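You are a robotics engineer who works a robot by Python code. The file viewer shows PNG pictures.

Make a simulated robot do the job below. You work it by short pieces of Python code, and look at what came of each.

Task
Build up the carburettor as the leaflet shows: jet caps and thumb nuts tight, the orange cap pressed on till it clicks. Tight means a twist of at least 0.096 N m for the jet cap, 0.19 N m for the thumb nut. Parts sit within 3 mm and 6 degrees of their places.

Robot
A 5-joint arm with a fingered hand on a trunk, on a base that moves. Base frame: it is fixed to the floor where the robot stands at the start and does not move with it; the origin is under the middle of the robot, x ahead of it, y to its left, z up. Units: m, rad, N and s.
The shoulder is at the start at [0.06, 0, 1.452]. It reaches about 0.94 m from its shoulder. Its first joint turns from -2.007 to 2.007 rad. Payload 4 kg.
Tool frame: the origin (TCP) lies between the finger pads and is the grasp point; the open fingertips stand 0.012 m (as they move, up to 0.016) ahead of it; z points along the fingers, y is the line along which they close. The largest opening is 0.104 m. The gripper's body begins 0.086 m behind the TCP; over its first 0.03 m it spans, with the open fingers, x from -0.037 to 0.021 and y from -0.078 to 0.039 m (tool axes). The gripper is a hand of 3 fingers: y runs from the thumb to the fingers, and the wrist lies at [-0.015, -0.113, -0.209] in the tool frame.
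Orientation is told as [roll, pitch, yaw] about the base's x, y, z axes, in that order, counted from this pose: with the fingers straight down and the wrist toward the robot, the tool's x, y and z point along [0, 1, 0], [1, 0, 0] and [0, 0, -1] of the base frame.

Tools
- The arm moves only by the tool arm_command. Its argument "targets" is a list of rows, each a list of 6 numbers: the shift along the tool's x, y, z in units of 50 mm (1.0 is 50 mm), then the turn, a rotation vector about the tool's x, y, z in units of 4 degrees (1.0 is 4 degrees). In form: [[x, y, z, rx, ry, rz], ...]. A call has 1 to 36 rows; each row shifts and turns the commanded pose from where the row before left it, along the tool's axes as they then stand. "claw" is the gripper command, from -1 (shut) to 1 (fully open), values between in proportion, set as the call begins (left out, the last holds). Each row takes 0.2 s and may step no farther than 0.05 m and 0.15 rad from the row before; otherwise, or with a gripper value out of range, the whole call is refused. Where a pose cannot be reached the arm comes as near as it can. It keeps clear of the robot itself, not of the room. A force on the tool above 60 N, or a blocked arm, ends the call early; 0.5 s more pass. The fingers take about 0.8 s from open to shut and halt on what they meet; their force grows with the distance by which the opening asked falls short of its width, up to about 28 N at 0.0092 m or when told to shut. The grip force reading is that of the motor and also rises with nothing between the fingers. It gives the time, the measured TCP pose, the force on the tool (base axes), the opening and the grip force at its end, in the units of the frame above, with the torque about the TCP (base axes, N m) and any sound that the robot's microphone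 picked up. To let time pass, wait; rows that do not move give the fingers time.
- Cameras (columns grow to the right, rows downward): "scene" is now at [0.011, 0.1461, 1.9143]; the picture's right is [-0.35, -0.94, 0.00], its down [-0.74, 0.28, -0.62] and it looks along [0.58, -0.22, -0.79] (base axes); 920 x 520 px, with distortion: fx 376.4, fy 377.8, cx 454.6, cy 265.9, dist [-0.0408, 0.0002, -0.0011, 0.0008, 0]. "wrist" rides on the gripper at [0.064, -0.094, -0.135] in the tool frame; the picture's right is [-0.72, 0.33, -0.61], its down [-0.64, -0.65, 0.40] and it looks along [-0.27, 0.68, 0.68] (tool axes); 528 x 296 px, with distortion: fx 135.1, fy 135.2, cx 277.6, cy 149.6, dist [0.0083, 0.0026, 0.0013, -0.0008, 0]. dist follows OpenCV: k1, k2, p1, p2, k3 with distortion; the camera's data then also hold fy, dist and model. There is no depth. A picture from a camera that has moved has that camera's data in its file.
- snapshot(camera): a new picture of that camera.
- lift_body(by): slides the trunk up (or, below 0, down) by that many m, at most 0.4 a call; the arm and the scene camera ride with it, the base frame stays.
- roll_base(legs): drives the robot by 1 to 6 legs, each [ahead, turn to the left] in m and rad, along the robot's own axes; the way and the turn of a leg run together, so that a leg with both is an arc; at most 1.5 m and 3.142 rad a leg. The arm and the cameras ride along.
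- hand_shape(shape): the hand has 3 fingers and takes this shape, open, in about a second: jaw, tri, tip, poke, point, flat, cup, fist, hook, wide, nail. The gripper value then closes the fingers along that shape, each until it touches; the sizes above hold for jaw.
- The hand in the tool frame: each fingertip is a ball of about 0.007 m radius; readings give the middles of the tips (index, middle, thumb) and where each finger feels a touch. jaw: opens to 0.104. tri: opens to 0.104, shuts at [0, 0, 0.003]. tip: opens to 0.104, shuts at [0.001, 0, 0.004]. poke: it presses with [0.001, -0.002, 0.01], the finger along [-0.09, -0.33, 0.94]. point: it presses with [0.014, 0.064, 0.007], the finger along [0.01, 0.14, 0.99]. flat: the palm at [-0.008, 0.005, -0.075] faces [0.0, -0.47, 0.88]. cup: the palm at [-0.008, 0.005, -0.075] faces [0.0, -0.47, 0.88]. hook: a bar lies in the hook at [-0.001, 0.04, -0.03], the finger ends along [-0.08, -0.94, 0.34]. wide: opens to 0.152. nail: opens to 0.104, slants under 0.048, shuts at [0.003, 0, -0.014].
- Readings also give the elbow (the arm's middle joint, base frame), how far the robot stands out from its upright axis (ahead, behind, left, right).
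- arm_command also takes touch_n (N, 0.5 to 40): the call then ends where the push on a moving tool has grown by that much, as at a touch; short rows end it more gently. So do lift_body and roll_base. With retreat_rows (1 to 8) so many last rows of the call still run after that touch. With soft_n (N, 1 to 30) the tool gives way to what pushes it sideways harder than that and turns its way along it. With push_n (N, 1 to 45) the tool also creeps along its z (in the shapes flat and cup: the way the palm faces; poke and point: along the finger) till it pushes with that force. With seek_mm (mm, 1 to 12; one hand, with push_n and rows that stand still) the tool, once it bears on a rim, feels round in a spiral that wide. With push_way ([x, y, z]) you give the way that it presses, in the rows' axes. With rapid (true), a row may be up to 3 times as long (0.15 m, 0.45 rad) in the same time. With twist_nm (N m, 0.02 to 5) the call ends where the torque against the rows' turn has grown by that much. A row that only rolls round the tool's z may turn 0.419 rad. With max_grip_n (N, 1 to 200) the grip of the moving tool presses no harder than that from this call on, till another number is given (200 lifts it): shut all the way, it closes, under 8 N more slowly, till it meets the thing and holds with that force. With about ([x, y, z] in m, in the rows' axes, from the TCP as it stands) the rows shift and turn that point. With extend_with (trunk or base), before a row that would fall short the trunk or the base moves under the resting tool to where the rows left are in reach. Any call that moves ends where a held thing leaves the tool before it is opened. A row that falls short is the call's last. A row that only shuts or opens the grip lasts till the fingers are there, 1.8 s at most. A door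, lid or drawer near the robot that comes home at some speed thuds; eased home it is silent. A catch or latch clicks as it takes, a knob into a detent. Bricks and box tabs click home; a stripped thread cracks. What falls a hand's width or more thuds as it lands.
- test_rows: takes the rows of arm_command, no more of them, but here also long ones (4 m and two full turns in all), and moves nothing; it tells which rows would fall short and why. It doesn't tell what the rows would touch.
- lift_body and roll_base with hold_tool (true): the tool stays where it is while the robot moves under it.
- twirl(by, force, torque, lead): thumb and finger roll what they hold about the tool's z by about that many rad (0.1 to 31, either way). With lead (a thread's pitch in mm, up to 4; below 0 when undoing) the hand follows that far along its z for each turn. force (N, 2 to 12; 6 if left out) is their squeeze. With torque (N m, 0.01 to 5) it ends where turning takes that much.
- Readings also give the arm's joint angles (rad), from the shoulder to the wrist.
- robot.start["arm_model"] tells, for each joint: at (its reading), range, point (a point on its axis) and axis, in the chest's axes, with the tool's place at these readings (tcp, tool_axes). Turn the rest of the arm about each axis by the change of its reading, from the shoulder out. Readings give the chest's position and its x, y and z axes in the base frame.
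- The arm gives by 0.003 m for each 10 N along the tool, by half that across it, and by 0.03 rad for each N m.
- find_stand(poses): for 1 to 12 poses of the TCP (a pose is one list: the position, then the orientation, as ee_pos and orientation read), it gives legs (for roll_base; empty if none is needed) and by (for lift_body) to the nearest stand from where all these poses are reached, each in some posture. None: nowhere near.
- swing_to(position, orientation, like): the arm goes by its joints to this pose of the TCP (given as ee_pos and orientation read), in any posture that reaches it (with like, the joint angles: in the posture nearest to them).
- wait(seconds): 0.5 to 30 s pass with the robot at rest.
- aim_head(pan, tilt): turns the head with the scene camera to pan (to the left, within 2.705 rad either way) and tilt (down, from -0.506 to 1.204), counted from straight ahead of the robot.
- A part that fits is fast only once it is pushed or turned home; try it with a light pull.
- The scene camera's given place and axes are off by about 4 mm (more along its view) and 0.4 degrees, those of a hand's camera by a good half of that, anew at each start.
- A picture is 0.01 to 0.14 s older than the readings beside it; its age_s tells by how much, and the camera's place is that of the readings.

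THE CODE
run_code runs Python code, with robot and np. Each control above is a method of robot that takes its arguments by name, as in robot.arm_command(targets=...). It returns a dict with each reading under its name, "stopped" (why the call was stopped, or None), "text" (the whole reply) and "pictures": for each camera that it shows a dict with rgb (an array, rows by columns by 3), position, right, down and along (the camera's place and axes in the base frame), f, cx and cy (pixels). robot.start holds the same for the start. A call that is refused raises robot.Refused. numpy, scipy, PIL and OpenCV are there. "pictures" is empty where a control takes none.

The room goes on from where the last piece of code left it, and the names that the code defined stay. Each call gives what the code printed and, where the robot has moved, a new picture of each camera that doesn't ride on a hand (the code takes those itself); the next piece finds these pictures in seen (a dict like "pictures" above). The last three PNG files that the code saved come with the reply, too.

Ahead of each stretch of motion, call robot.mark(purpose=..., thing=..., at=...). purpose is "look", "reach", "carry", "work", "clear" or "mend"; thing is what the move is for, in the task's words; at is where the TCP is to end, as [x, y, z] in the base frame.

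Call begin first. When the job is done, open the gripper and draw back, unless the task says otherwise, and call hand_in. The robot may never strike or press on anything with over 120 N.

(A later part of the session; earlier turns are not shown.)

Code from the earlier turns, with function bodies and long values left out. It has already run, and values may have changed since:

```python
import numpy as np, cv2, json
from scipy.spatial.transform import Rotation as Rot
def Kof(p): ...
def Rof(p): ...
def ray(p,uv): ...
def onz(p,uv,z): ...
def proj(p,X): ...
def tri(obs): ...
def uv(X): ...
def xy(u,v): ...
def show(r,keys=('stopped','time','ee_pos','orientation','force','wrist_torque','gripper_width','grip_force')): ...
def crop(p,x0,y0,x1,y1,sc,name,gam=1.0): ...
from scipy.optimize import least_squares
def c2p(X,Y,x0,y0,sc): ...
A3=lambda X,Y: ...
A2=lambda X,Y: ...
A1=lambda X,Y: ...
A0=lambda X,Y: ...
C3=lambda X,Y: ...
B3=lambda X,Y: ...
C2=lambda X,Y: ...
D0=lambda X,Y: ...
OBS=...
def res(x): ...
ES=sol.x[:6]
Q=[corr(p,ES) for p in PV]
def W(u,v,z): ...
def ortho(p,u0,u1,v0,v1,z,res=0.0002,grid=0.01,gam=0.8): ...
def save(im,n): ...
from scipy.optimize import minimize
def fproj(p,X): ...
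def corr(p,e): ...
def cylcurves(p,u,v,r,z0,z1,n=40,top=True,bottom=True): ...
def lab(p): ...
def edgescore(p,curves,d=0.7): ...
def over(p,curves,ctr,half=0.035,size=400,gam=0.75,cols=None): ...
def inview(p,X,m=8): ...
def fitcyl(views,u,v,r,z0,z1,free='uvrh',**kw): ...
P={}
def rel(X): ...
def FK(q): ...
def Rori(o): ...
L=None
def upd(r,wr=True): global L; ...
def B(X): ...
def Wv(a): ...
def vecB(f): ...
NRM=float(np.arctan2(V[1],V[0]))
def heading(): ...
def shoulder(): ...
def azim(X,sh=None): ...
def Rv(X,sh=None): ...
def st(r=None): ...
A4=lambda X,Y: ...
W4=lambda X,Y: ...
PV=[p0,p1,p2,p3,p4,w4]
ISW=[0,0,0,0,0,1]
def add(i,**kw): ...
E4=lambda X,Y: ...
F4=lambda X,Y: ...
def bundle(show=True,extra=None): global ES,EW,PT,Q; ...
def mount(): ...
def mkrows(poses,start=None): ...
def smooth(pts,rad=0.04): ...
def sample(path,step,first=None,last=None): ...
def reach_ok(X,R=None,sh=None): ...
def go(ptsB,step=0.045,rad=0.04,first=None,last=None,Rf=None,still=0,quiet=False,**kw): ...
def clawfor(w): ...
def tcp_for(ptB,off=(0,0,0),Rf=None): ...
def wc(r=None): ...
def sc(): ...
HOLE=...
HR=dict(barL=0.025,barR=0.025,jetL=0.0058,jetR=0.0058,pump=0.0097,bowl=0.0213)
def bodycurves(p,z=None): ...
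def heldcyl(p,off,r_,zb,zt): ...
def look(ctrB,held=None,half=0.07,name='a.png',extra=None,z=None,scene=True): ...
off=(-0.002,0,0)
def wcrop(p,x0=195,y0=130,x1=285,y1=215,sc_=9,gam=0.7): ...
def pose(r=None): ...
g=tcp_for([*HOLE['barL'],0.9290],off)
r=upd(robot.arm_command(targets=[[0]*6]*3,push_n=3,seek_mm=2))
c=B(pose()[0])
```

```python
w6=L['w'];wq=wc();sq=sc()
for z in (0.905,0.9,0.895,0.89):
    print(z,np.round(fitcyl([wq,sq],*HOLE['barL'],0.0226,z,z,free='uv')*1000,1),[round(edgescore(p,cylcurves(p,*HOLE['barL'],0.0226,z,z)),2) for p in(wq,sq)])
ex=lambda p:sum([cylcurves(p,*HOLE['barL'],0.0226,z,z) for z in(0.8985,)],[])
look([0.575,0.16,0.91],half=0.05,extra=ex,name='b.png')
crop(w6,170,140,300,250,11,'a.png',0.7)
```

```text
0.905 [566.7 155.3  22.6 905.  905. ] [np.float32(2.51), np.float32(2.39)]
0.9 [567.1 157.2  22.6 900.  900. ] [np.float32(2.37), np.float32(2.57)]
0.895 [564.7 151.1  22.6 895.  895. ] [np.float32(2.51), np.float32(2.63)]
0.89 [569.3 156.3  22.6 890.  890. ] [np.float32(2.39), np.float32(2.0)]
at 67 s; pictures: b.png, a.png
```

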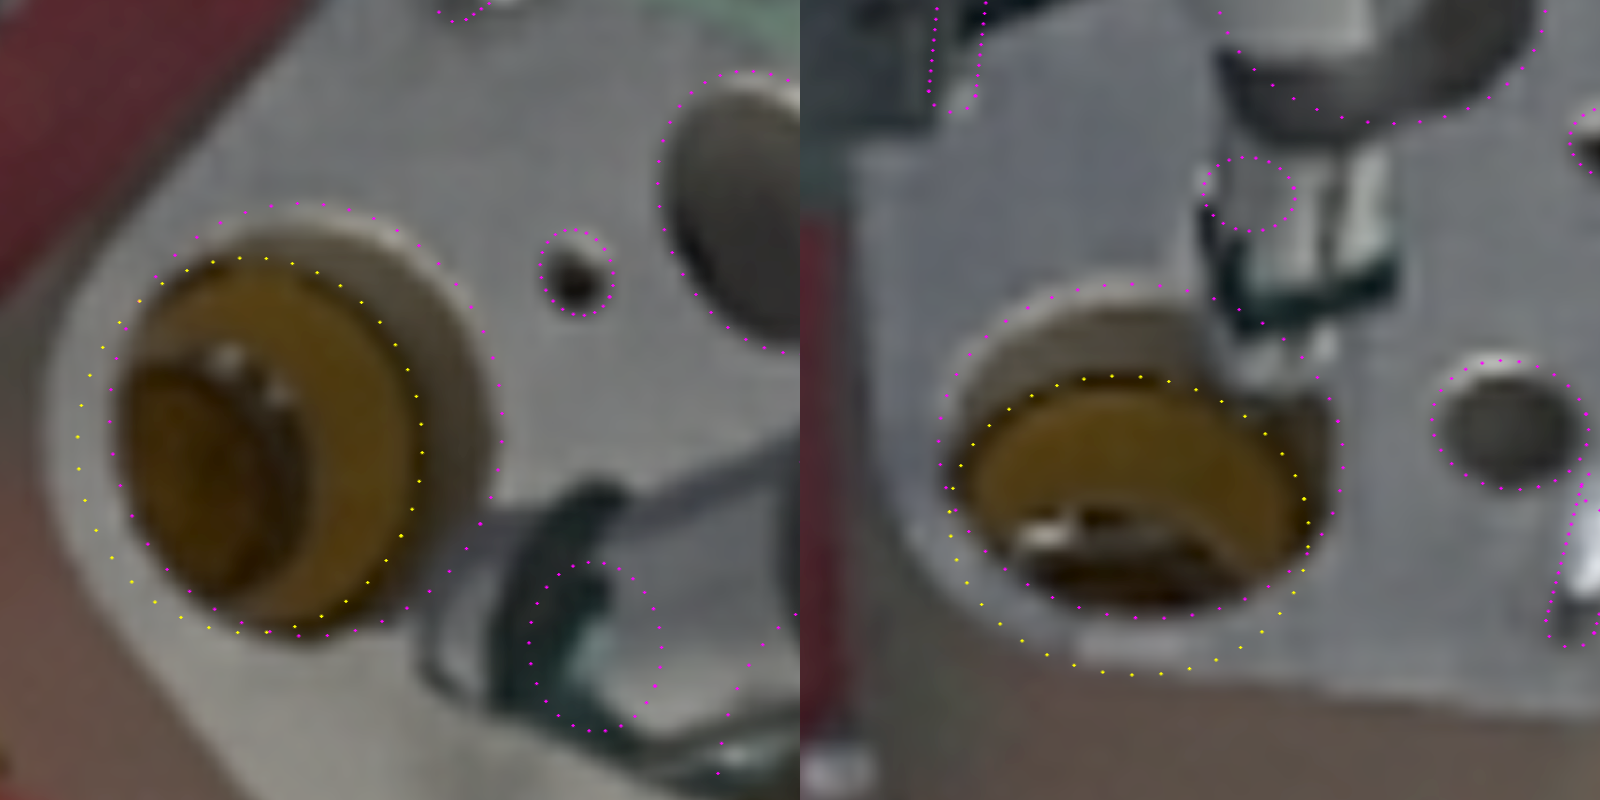

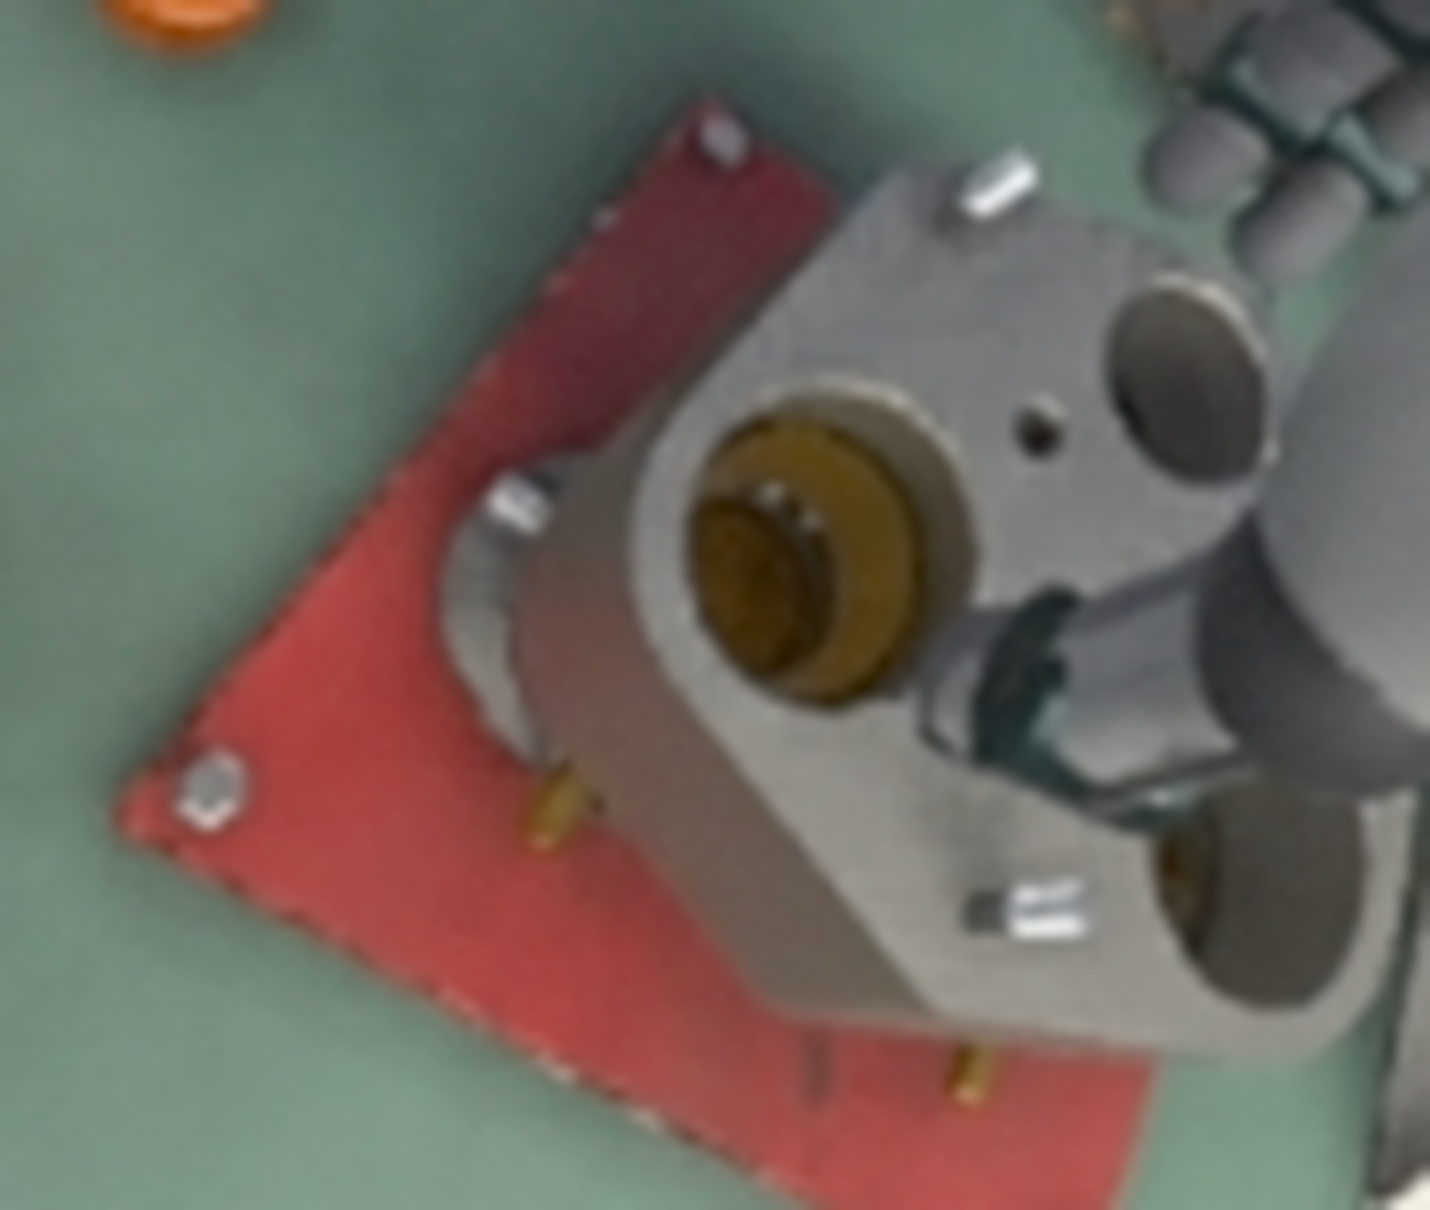

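```python
G6=lambda X,Y:c2p(X,Y,170,140,11)
PV.append(w6);ISW.append(1)
add(6,boltFL=G6(213,790),boltBL=G6(723,140),jetL=G6(1040,425),bowl=G6(1189,377),studF=G6(1072,907),studL=G6(1020,170))
def bundle(show=True,extra=None):
    global ES,EW,Q,PT
    names=[n for n in OBS if len(OBS[n])>1]
    X0=np.array([tri([(PV[i],np.array(u)) for i,u in OBS[n].items()])[0] for n in names])
    wi=[i for i,w in enumerate(ISW) if w];nw=6*len(wi)
    def cams(x):
        return [corr(p,x[6:12]+x[12+6*wi.index(i):18+6*wi.index(i)] if ISW[i] else x[:6]) for i,p in enumerate(PV)]
    def res(x):
        X=x[12+nw:].reshape(-1,3); Q=cams(x); r=[]
        for n,Xn in zip(names,X):
            for i,u in OBS[n].items(): r+=list((fproj(Q[i],Xn)-u)/0.2)
        if extra: r+=list(extra(x[:6],x[6:12],dict(zip(names,X))))
        return np.r_[r,x[:3]/0.005,x[3:5]/0.003,x[5]/0.005,x[6:9]/0.003,x[9:11]/0.0016,x[11]/0.003,(x[12:12+nw].reshape(-1,6)/[.001,.001,.001,.0006,.0006,.0006]).ravel()]
    sol=least_squares(res,np.r_[np.zeros(12+nw),X0.ravel()],loss='soft_l1',x_scale=0.001)
    ES=sol.x[:6];EW=sol.x[6:12];sd=np.sqrt(np.diag(np.linalg.inv(sol.jac.T@sol.jac)))
    print('ES',ES,sd[:6]);print('EW',EW,sd[6:12],np.std(sol.fun),'pt sd',sd[12+nw:15+nw])
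    Q=cams(sol.x);PT={n:B(X) for n,X in zip(names,sol.x[12+nw:].reshape(-1,3))}
    if show:
        for n in names: print(n,np.round(PT[n]*1000,1),{i:np.round(fproj(Q[i],Wv(PT[n]))-u,1).tolist() for i,u in OBS[n].items() if np.abs(fproj(Q[i],Wv(PT[n]))-u).max()>0.3})
bundle(extra=lambda es,ew,X:[(np.mean([X[n][2] for n in('jetL','jetR','pump','bowl')])-0.9161)/0.0006])
```

```text
ES [-0.0011  0.0018 -0.0057  0.0011 -0.0018  0.0089] [0.0004 0.0006 0.0003 0.0009 0.0007 0.0007]
EW [ 0.0008 -0.0067  0.0015  0.0015  0.0012 -0.0011] [0.0017 0.0025 0.0013 0.0011 0.0009 0.001 ] 0.9005347488960876 pt sd [0.0008 0.0006 0.0008]
boltFL [520.1  96.5 831.6] {}
boltFR [701.8  97.  831.4] {}
boltBL [519.5 249.7 829.8] {0: [0.0, 0.4], 5: [0.4, 0.3]}
boltBR [701.6 248.6 831. ] {}
jetL [586.7 186.7 916.2] {3: [0.0, -0.3], 6: [-0.3, 0.6]}
jetR [634.6 186.8 915.7] {}
pump [610.6 146.7 915.6] {4: [0.1, 0.5]}
bowl [610.7 215.5 915.7] {6: [-0.1, 0.5]}
studL [552.8 208.3 944.6] {6: [0.5, -0.5]}
studR [668.7 208.7 944.7] {}
studF [610.4 116.4 944.3] {6: [0.3, -0.1]}
gaskL [572.1 457.8 837.4] {}
gaskF [630.7 366.8 836.6] {}
orange [420.7 206.9 833.3] {}
plungtop [460.4 443.5 874. ] {2: [-0.0, -0.5]}
tube1 [292.8 301.7 874.6] {}
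tube2 [340.5 301.7 874.5] {4: [0.2, -0.4]}
nut3 [281.7 247.6 833.4] {}
covF [121.8 417.5 832.2] {}
covR [172.  321.4 831.5] {2: [0.1, -0.3]}
covL [ 56.2 330.8 831.7] {}
aux1top [200.7 182.6 853.8] {}
boss [114.3 317.8 849.7] {}
covP [119.2 387.4 831.9] {4: [0.2, 0.3]}
covJ [139.7 345.7 831.7] {}
flttop [453.1  87.3 875.4] {5: [0.7, -0.3], 2: [-0.1, 1.0]}
aux2top [ 61.7 161.7 853.2] {}
cap2 [ 90.   41.8 832.5] {}
springtop [160.9  79.8 849.1] {}
at 67 s; pictures: none, as the robot has not moved
```

```python
ZT=0.822;ZB=0.9158
HOLE={k:(a-0.0002,b-0.0002) for k,(a,b) in HOLE.items()}
for n in P: P[n]=P[n]+np.array([-0.0001,-0.0001,0,0.001,0.001]) if n not in('aux1','aux2','cap1','spring') else P[n]
def bodycurves(p,z=None):
    z=z or ZB;c=[]
    for n,r_ in HR.items(): c+=cylcurves(p,*HOLE[n],r_,z,z,n=int(16+r_*1200))
    for n in('studL','studR','studF'): c+=cylcurves(p,*HOLE[n],0.003,z,0.9446,n=10)
    return c
def close(f,**kw):
    r=upd(robot.arm_command(targets=[[0]*6],claw=-1,max_grip_n=f,**kw));st();print('   tips',r['fingertips'],np.round(B(pose()[0])*1000,1));return r
def roll(legs,**kw):
    r=upd(robot.roll_base(legs=[[float(a),float(b)] for a,b in legs],**kw));st();print('   shoulder',np.round(B(shoulder())*1000,1),'heading',round(heading()-NRM,4));return r
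def centre3(rad):
    t=np.array(L['fingertips'])[:,:2]
    return least_squares(lambda c:np.linalg.norm(t-c[:2],axis=1)-c[2],[0,0,rad+0.007]).x
x=P['vent1']
robot.mark(purpose='reach',thing='second brass venturi ring',at=W(x[0],x[1],0.8465).tolist())
roll([[0.08,0]])
g=tcp_for([x[0],x[1],0.8475],(-0.002,0,0))
go([[g[0]+0.02,g[1]-0.06,0.95],[g[0],g[1],0.91],g],claw=clawfor(0.066))
wa=wc()
close(14);print(centre3(0.0224))
wb=wc()
save(np.hstack([over(w_,cylcurves(w_,*x),W(x[0],x[1],0.835),0.05,700) for w_ in(wa,wb)]),'a.png')
```

```text
t=68.6 tcp=[570.1 232.5 995.6] ori=[0.001, 0.003, 0.273] F=[-0.7  0.5 -0.3] T=[0.0, 0.0, 0.02] w=0.0589 g=0.1 stop=None 
   shoulder [ 580.2 -171.3 1124.6] heading -0.0752
t=71.3 tcp=[450.4 599.5 847.3] ori=[0.004, 0.002, 0.43] F=[0.1 0.2 0.7] T=[-0.01, 0.04, -0.01] w=0.0659 g=0.0 stop=None {"joints allow a turn about the tool's z of": [0.0, 0.0]}
   rows 12 err mm [ 1.1 -0.4 -0.1] tips [[0.0059, 0.0398, 0.0041], [-0.0103, 0.0394, 0.0043], [0.0001, -0.0409, 0.0029]]
t=72.8 tcp=[450.1 599.6 847. ] ori=[0.004, 0.0, 0.43] F=[ 0.5 -0.4 -0.6] T=[0.02, -0.01, 0.02] w=0.0428 g=13.8 stop=None {'mean force': [0.01, 0.06, -0.05], 'touch': [[0.0054, 0.0245, 0.004], [-0.0098, 0.0234, 0.0049], [0.0014, -0.0234, 0.003]], "joints allow a turn about the tool's z of": [0.0, 0.0]}
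   tips [[0.0062, 0.0289, 0.0044], [-0.0113, 0.0281, 0.0042], [0.0007, -0.0281, 0.003]] [449.6 599.7 847.1]
[-0.0013  0.0009  0.029 ]
at 73 s; pictures: scene, a.png
```

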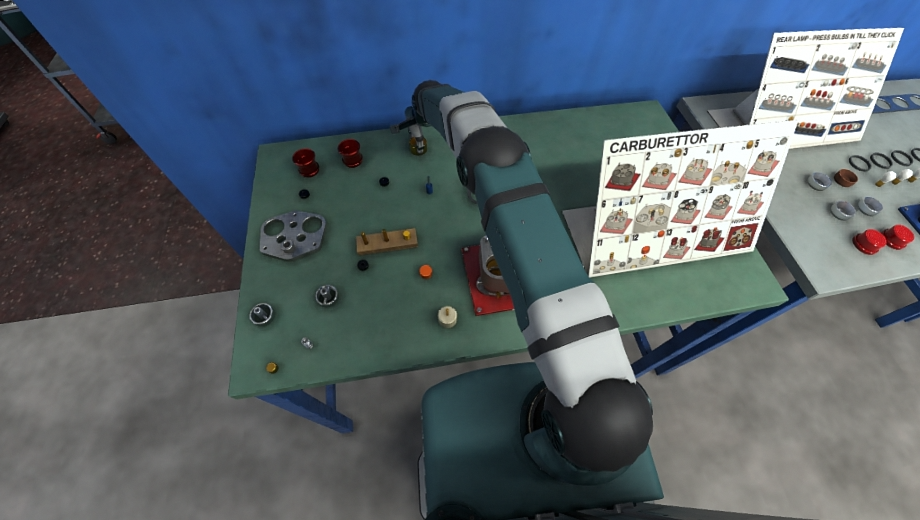

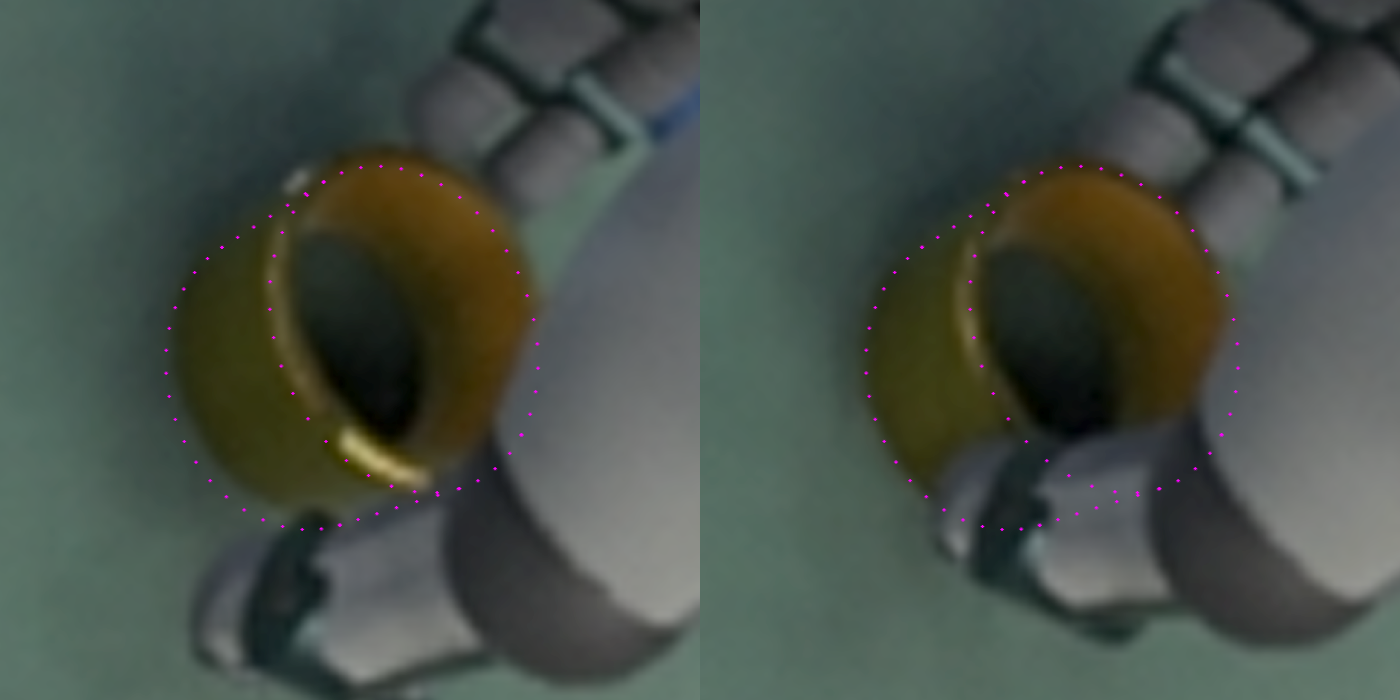

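```python
robot.mark(purpose='carry',thing='second brass venturi ring',at=W(*HOLE['barR'],0.930).tolist())
c=B(pose()[0]);zb=c[2]-ZT
go([[c[0],c[1],0.91],[0.56,0.40,0.995]],last=0.03)
roll([[-0.08,0]])
c3=centre3(0.0224);print(c3);off=(c3[0],c3[1],0)
g=tcp_for([*HOLE['barR'],0.950],off)
go([[g[0],g[1],0.995],g],rad=0.025)
look([0.64,0.16,0.92],(off,0.0224,zb,zb-0.028))
```

```text
t=74.9 tcp=[558.7 397.8 993.3] ori=[0.0, -0.005, 0.294] F=[ 0.7 -0.5 -1.7] T=[0.03, -0.02, 0.04] w=0.0392 g=13.9 stop=None {'touch': [[0.0048, 0.0243, 0.004], [-0.0096, 0.0228, 0.0035], [0.0002, -0.0235, 0.0028]], "joints allow a turn about the tool's z of": [0.0, 0.0]}
   rows 8 err mm [-1.  -1.5 -1.3] tips [[0.0062, 0.0287, 0.0027], [-0.0114, 0.0274, 0.0039], [-0.0013, -0.028, 0.0027]]
t=76.2 tcp=[554.1 318.7 995.2] ori=[0.0, -0.003, 0.293] F=[-1.3  0.1 -0.7] T=[-0.01, -0.02, 0.0] w=0.0392 g=13.9 stop=None {'touch': [[0.0051, 0.0241, 0.0039], [-0.0098, 0.0226, 0.0048], [0.0004, -0.0235, 0.0035]]}
   shoulder [ 574.2 -250.8 1124.8] heading -0.0752
[0.0007 0.0006 0.0286]
t=78.0 tcp=[655.7 150.9 950.6] ori=[0.001, 0.002, 0.048] F=[ 0.8 -0.5 -0.8] T=[-0.03, 0.03, -0.02] w=0.0391 g=13.9 stop=None {'touch': [[0.0046, 0.0239, 0.0035], [-0.0101, 0.023, 0.0038], [0.0015, -0.0229, 0.0023]], "joints allow a turn about the tool's z of": [0.0, 0.0]}
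   rows 7 err mm [-1.6  1.4  0.4] tips [[0.0062, 0.0287, 0.0027], [-0.0109, 0.0268, 0.0037], [0.0005, -0.028, 0.0032]]
at 78 s; pictures: scene, a.png
```

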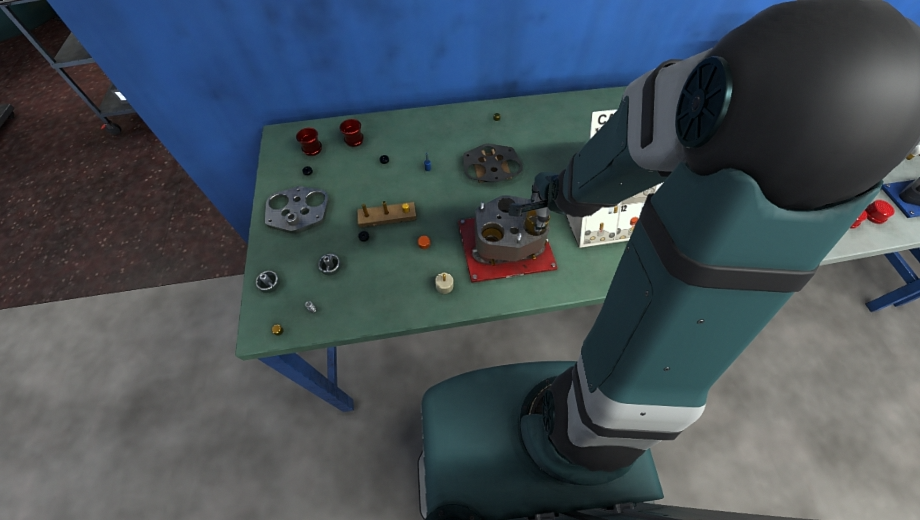

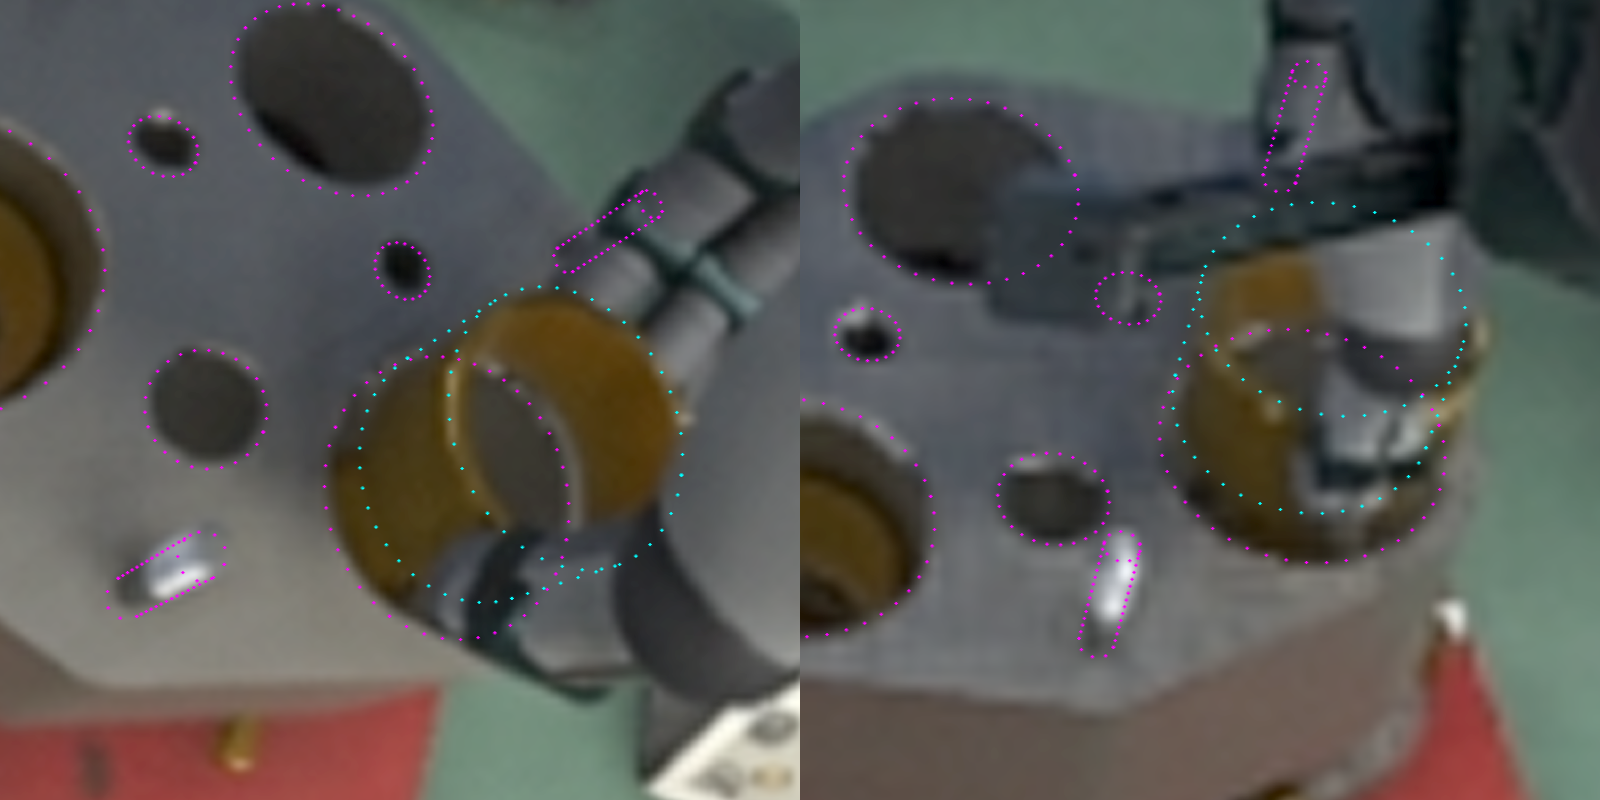

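```python
wn=wc()
save(np.hstack([wcrop(wb,235,150,305,215,12),wcrop(wn,235,150,305,215,12)]),'a.png')
def gcyl(p,C,ax,r_,h0,h1,n=40,top=True,bottom=True):
    # C world point on the axis, ax unit vector (up), from h0 to h1 along it
    ax=ax/np.linalg.norm(ax);d=p['position']-C;e1=d-ax*(d@ax);D=np.linalg.norm(e1);e1/=D;e2=np.cross(ax,e1);h=np.arccos(min(1,r_/D))
    ring=lambda a,z:C+ax*z+r_*(np.outer(np.cos(a),e1)+np.outer(np.sin(a),e2))
    out=[]
    if top: out.append(ring(np.linspace(0,2*np.pi,n),h1))
    if bottom: out.append(ring(np.linspace(-h,h,n//2),h0))
    if h1>h0:
        zz=np.linspace(h0,h1,max(4,int(n*(h1-h0)/(6.3*r_))))
        for sg in(-1,1): out.append(ring(np.array([sg*h]),0)+np.outer(zz,ax))
    return out
def heldg(p,x,r_,zb,zt,**kw):
    X,R=pose();C=X+R@[x[0],x[1],0.0035];ax=R@np.array([-x[2],-x[3],-1.]);return gcyl(p,C,ax,r_,-(zb-0.0035),-(zt-0.0035),**kw)
sq=sc()
ims=[]
for p in(wn,sq):
    row=[]
    for x in([-0.001,0,0,0],[-0.001,0,0.12,0],[-0.001,0,0.12,-0.08]):
        row.append(over(p,heldg(p,x,0.0224,zb,zb-0.028),pose()[0]-[0,0,0.012],0.04,520,gam=0.55))
    ims.append(np.hstack(row))
save(np.vstack(ims),'b.png')
```

```text
at 78 s; pictures: a.png, b.png
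```

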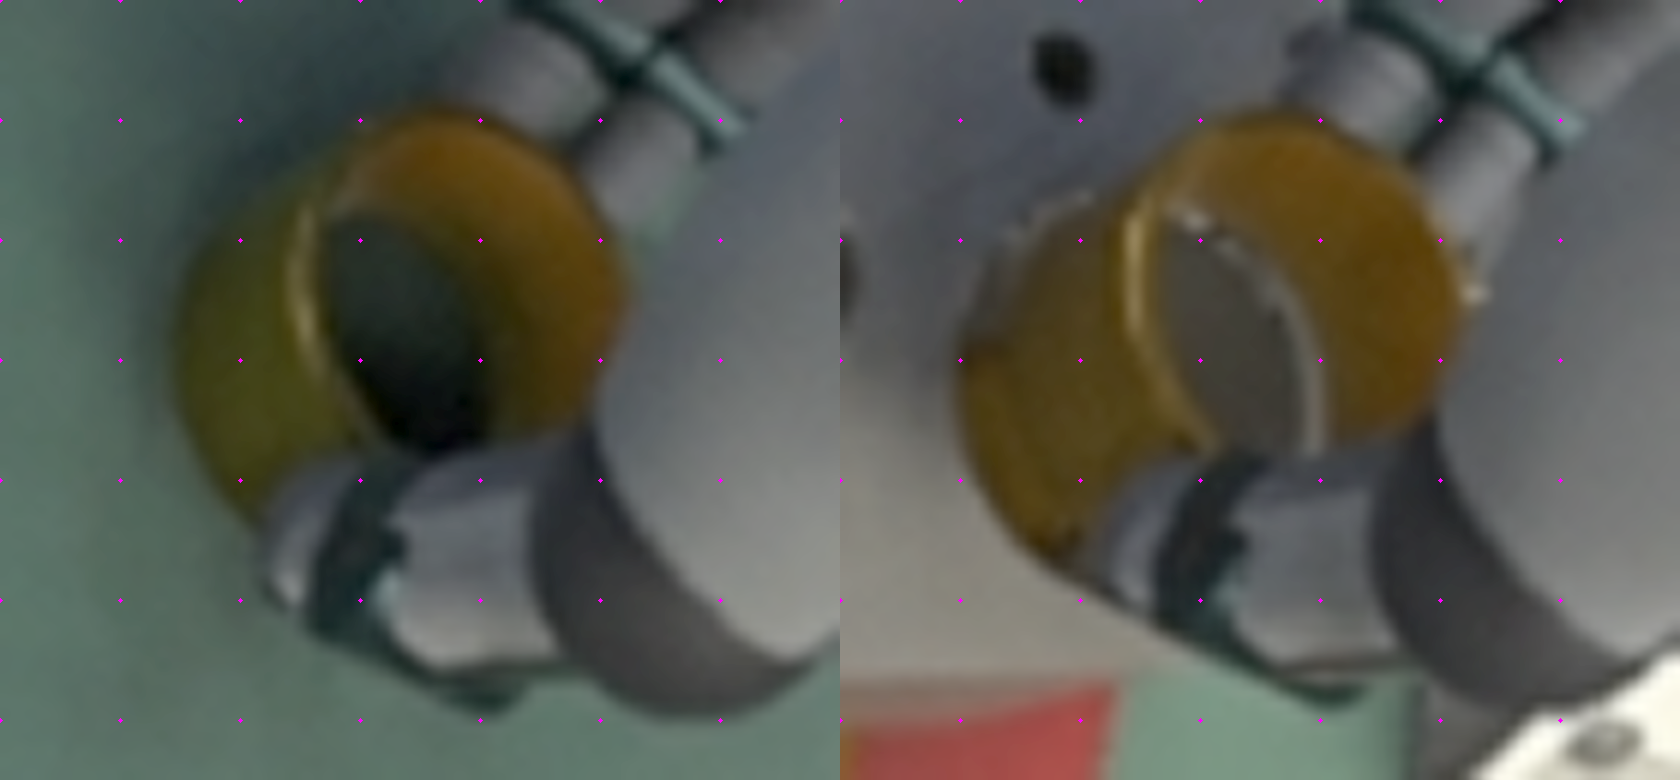

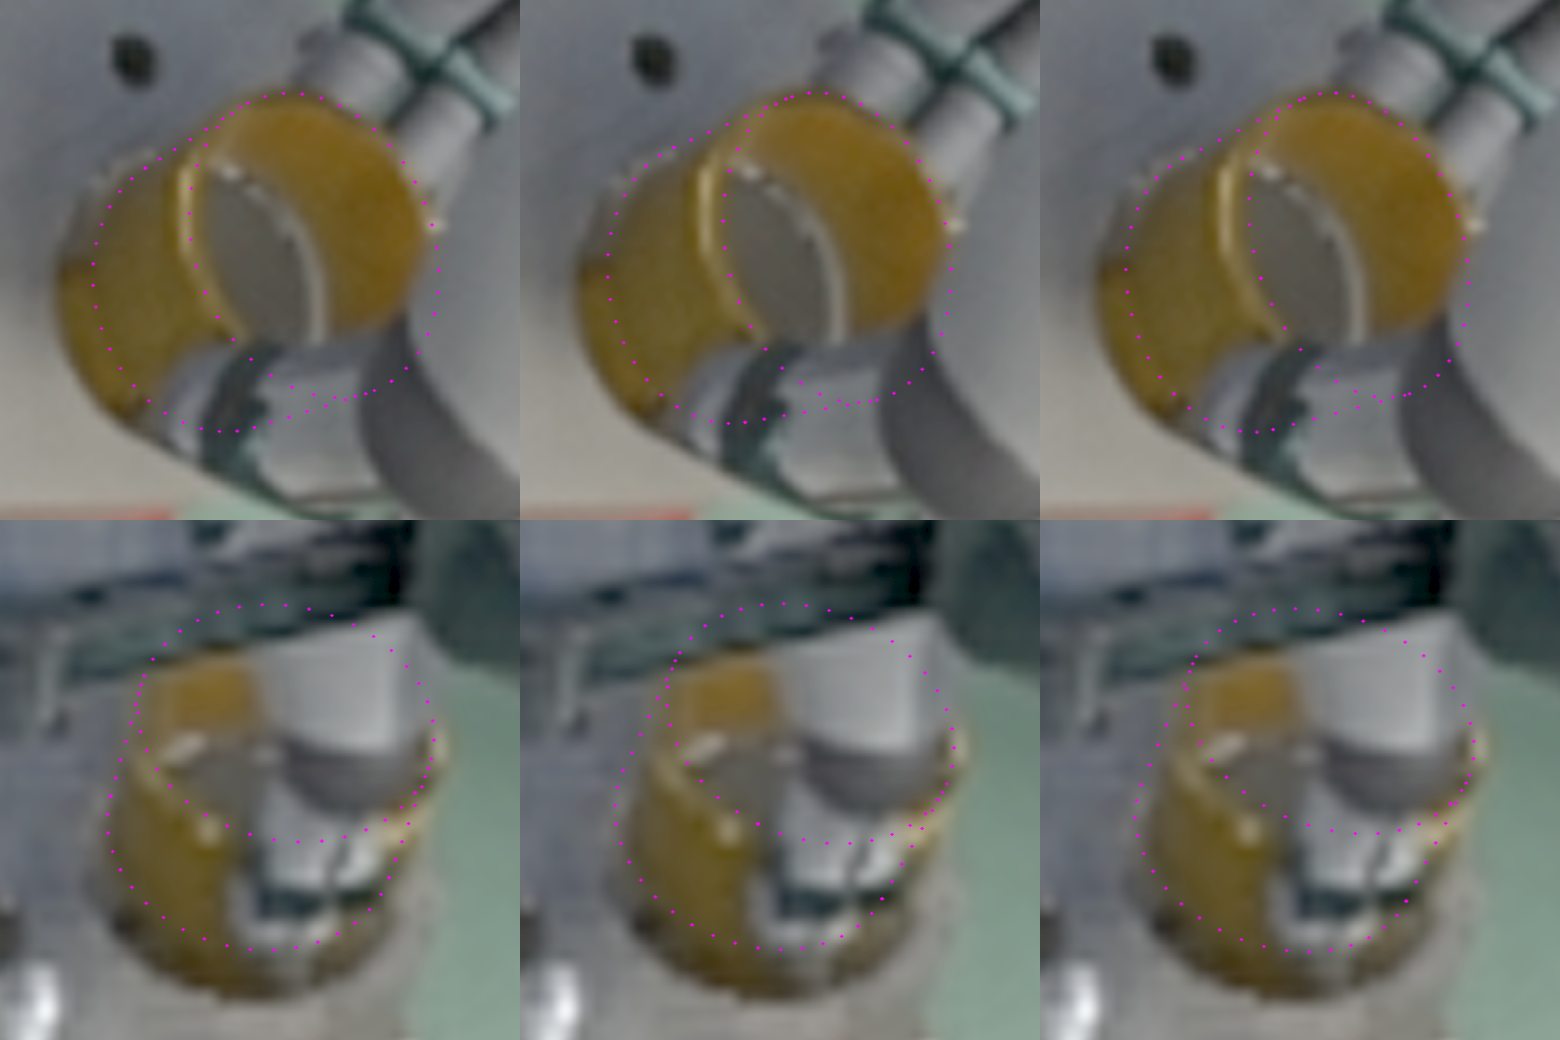

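```python
off=(-0.0013,0.0003,0)
g=tcp_for([*HOLE['barR'],0.9310],off);print(g)
go([[g[0],g[1],0.946],g],step=0.005,rad=0.002,touch_n=7)
```

```text
[0.6554 0.1508 0.931 ]
t=79.5 tcp=[655.6 151.3 940. ] ori=[-0.001, 0.002, 0.048] F=[-1.7 -0.   0.5] T=[0.03, 0.01, -0.02] w=0.04 g=14.0 stop=stopped in row 5: the force on the tool changed by as much as was asked; the commanded pose now lies on the row's line, as far along as the tool got {'touch': [[0.006, 0.0236, 0.0043], [-0.0104, 0.022, 0.0044], [0.0013, -0.0237, 0.0026]], "joints allow a turn about the tool's z of": [0.0, 0.0], 'stopped in row 5': "the force on the tool changed by as much as was asked; the commanded pose now lies on the row's line, as far along as the tool got"}
   rows 6 err mm [ 0.4 -0.4 10. ] tips [[0.0062, 0.0287, 0.0027], [-0.0109, 0.0268, 0.0037], [0.0013, -0.0277, 0.0028]]
at 80 s; pictures: scene
```

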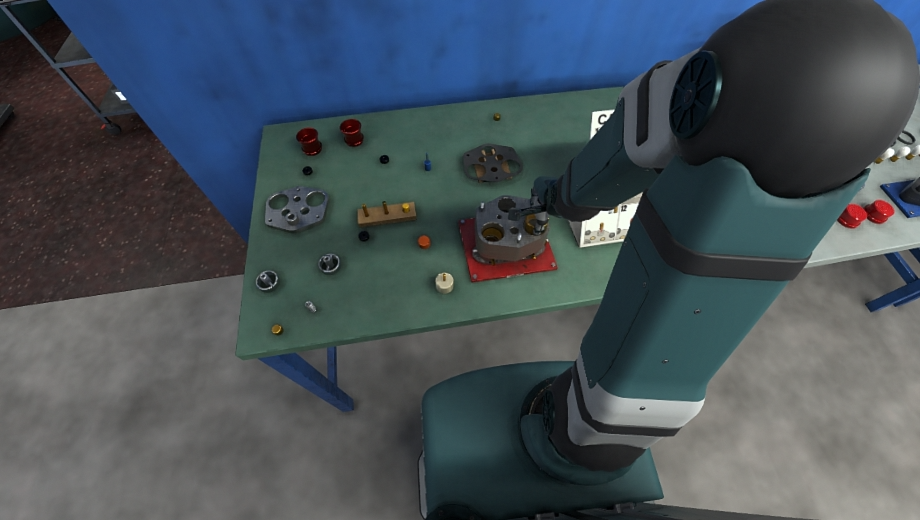

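```python
c=B(pose()[0])
r=go([[c[0]-0.0012,c[1]+0.0002,c[2]-0.001],[c[0]-0.0012,c[1]+0.0002,0.9310]],step=0.004,rad=0.001,touch_n=7)
if B(pose()[0])[2]<0.934:
    robot.mark(purpose='clear',thing='second brass venturi ring',at=W(0.655,0.151,0.99).tolist())
    r=upd(robot.arm_command(targets=[[0]*6],claw=clawfor(0.056)));st()
    c=B(pose()[0]);go([[c[0],c[1],0.99]])
look([0.62,0.16,0.91],extra=lambda p:cylcurves(p,*HOLE['barR'],0.0226,0.8995,0.8995))
```

```text
t=80.9 tcp=[654.1 151.6 937. ] ori=[0.001, 0.002, 0.048] F=[-2.1 -1.2  1.1] T=[0.01, 0.01, -0.05] w=0.0399 g=14.0 stop=stopped in row 4: the force on the tool changed by as much as was asked; the commanded pose now lies on the row's line, as far along as the tool got {'touch': [[0.0059, 0.0243, 0.0038], [-0.0096, 0.0218, 0.0041], [0.0002, -0.0231, 0.0032]], "joints allow a turn about the tool's z of": [0.0, 0.0], 'stopped in row 4': "the force on the tool changed by as much as was asked; the commanded pose now lies on the row's line, as far along as the tool got"}
   rows 5 err mm [-0.   0.4  5.9] tips [[0.0062, 0.0287, 0.0027], [-0.0109, 0.0268, 0.0037], [-0.0011, -0.0276, 0.0035]]
at 81 s; pictures: scene, a.png
```

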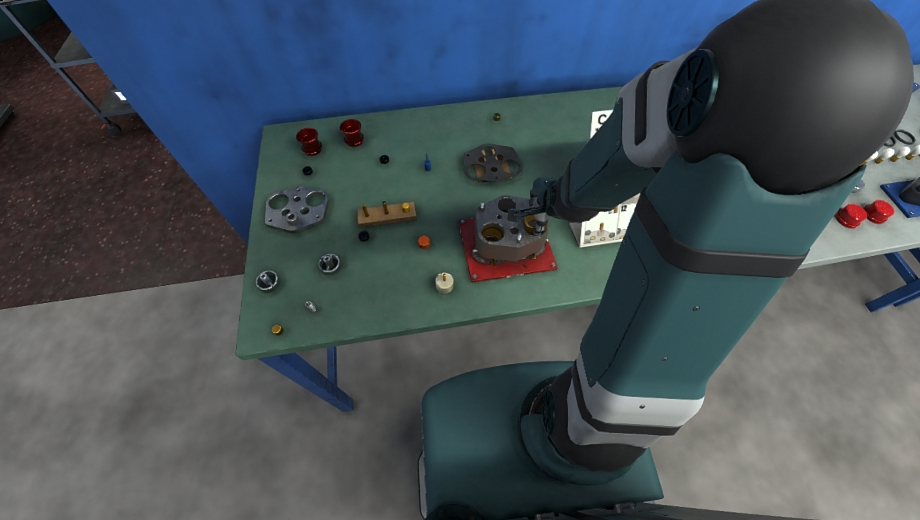

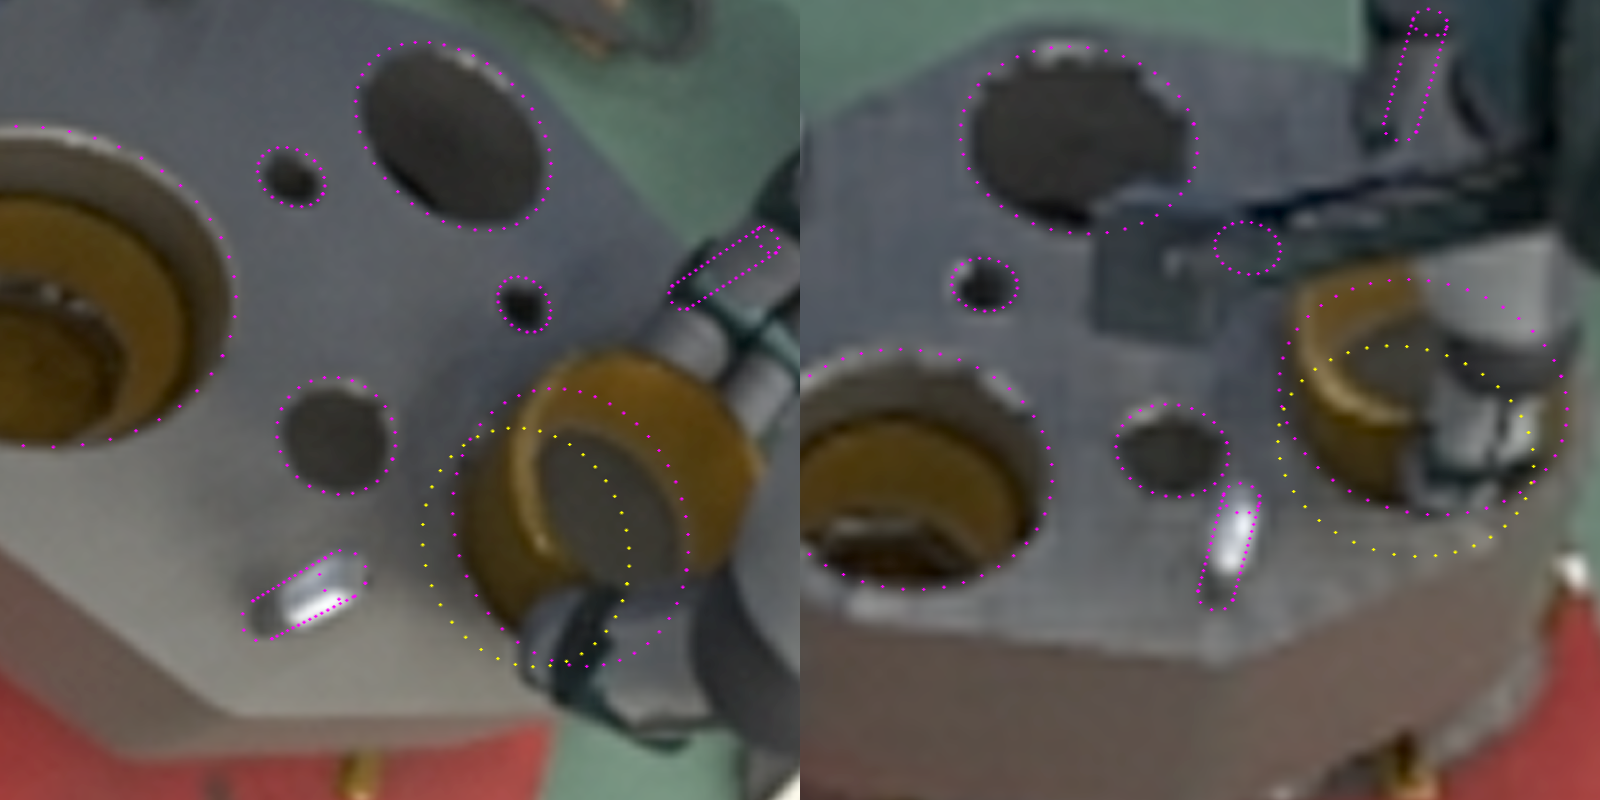

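```python
r=upd(robot.arm_command(targets=[[0]*6]*4,push_n=4,soft_n=1));st();print(r['fingertips'],B(pose()[0]))
```

```text
t=81.9 tcp=[654.7 151.1 936.2] ori=[0.001, 0.002, 0.049] F=[-1.2 -0.1  1.1] T=[-0.02, 0.04, 0.04] w=0.0399 g=14.2 stop=None {'mean force': [-0.19, 1.5, 0.56], 'touch': [[0.0053, 0.0234, 0.0041], [-0.0101, 0.022, 0.0043], [0.0001, -0.0234, 0.0035]], "joints allow a turn about the tool's z of": [0.0, 0.0]}
[[0.0063, 0.0283, 0.0039], [-0.0109, 0.0268, 0.0037], [-0.0002, -0.0278, 0.0027]] [0.6547 0.1511 0.9362]
at 82 s; pictures: scene
```

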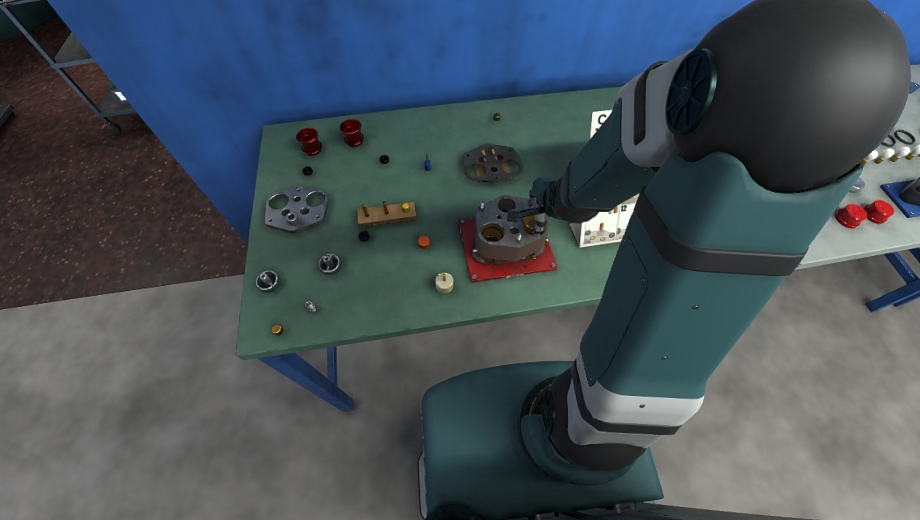

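```python
c=B(pose()[0])
r=go([[c[0],c[1],0.9310]],step=0.004)
if B(pose()[0])[2]<0.933 and r['force'][2]<5:
    robot.mark(purpose='clear',thing='second brass venturi ring',at=W(0.655,0.151,0.99).tolist())
    r=upd(robot.arm_command(targets=[[0]*6],claw=clawfor(0.056)));st()
    c=B(pose()[0]);go([[c[0],c[1],0.99]])
look([0.62,0.16,0.91],extra=lambda p:cylcurves(p,*HOLE['barR'],0.0226,0.8995,0.8995))
```

```text
t=82.8 tcp=[654.6 151.7 931.9] ori=[0.001, 0.0, 0.052] F=[-5.6  0.8  7.2] T=[-0.01, -0.03, 0.08] w=0.0404 g=13.8 stop=None {'touch': [[0.0071, 0.0239, 0.0045], [-0.0099, 0.0219, 0.0041], [0.002, -0.0228, 0.0024]], "joints allow a turn about the tool's z of": [0.0, 0.0]}
   rows 3 err mm [0.2 0.1 1.2] tips [[0.0063, 0.0283, 0.0039], [-0.0111, 0.0259, 0.0045], [0.0003, -0.0273, 0.0027]]
at 83 s; pictures: scene, a.png
```

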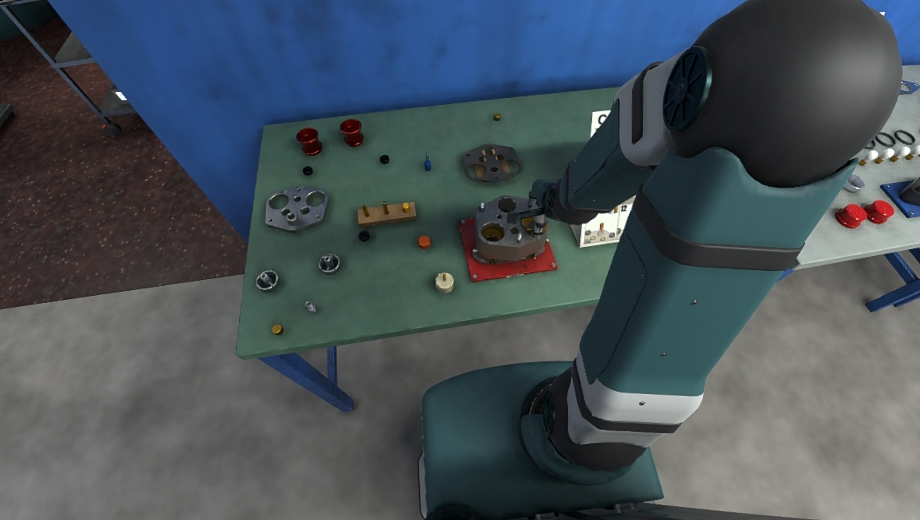

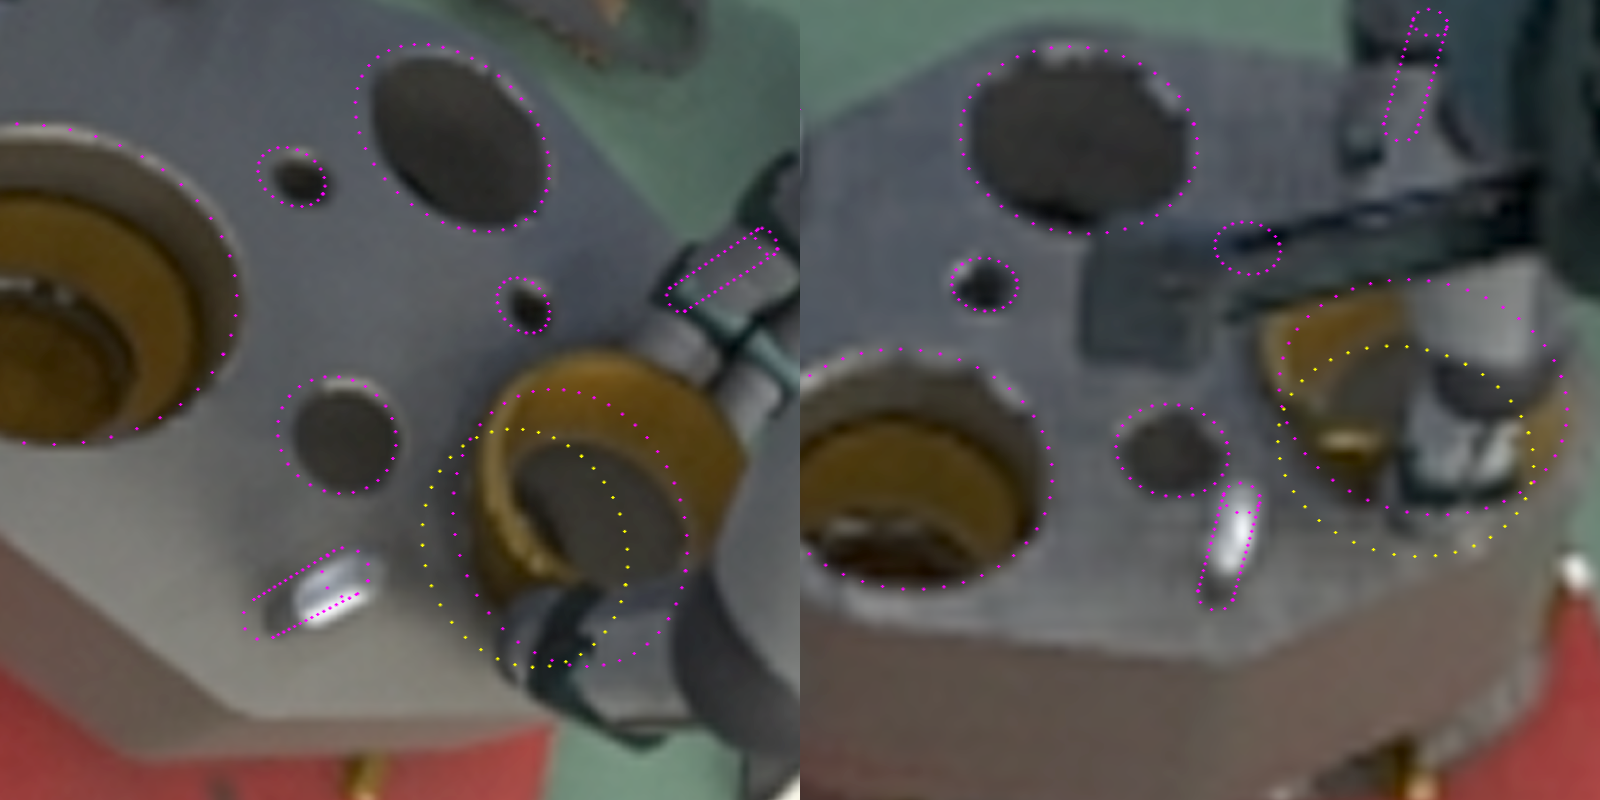

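```python
wn=wc();sq=sc()
def bodyshift(p,names,dof=2,z=None):
    z=z or ZB
    def f(y):
        q=dict(p);q['position']=p['position']-Wv([y[0]*1e-3,y[1]*1e-3,0])+Wv([0,0,0])
        return -edgescore(q,sum([cylcurves(q,*HOLE[n],HR[n]-0.0007,z,z,n=int(16+HR[n]*1200)) for n in names],[]),0.8)
    lab(p);y=minimize(f,[0,0],method='Nelder-Mead',options=dict(initial_simplex=[[0,0],[1,0],[0,1]],xatol=0.02)).x
    return y
print(bodyshift(wn,['jetL','jetR','pump','bowl','barL']),bodyshift(sq,['jetL','pump','bowl','barL']))
ims=[]
for p in(wn,sq):
    row=[]
    for x in([0,0,0,0],[0,0,-0.12,0],[0,0,-0.24,0]):
        row.append(over(p,heldg(p,x,0.0224,zb,zb-0.028),pose()[0]-[0,0,0.012],0.04,520,gam=0.55))
    ims.append(np.hstack(row))
save(np.vstack(ims),'b.png')
save(np.hstack([wcrop(wb,235,150,305,215,12),wcrop(wn,235,150,305,215,12)]),'a.png')
```

```text
[ 1.7822 -0.4018] [-0.3689 -1.4832]
at 83 s; pictures: b.png, a.png
```

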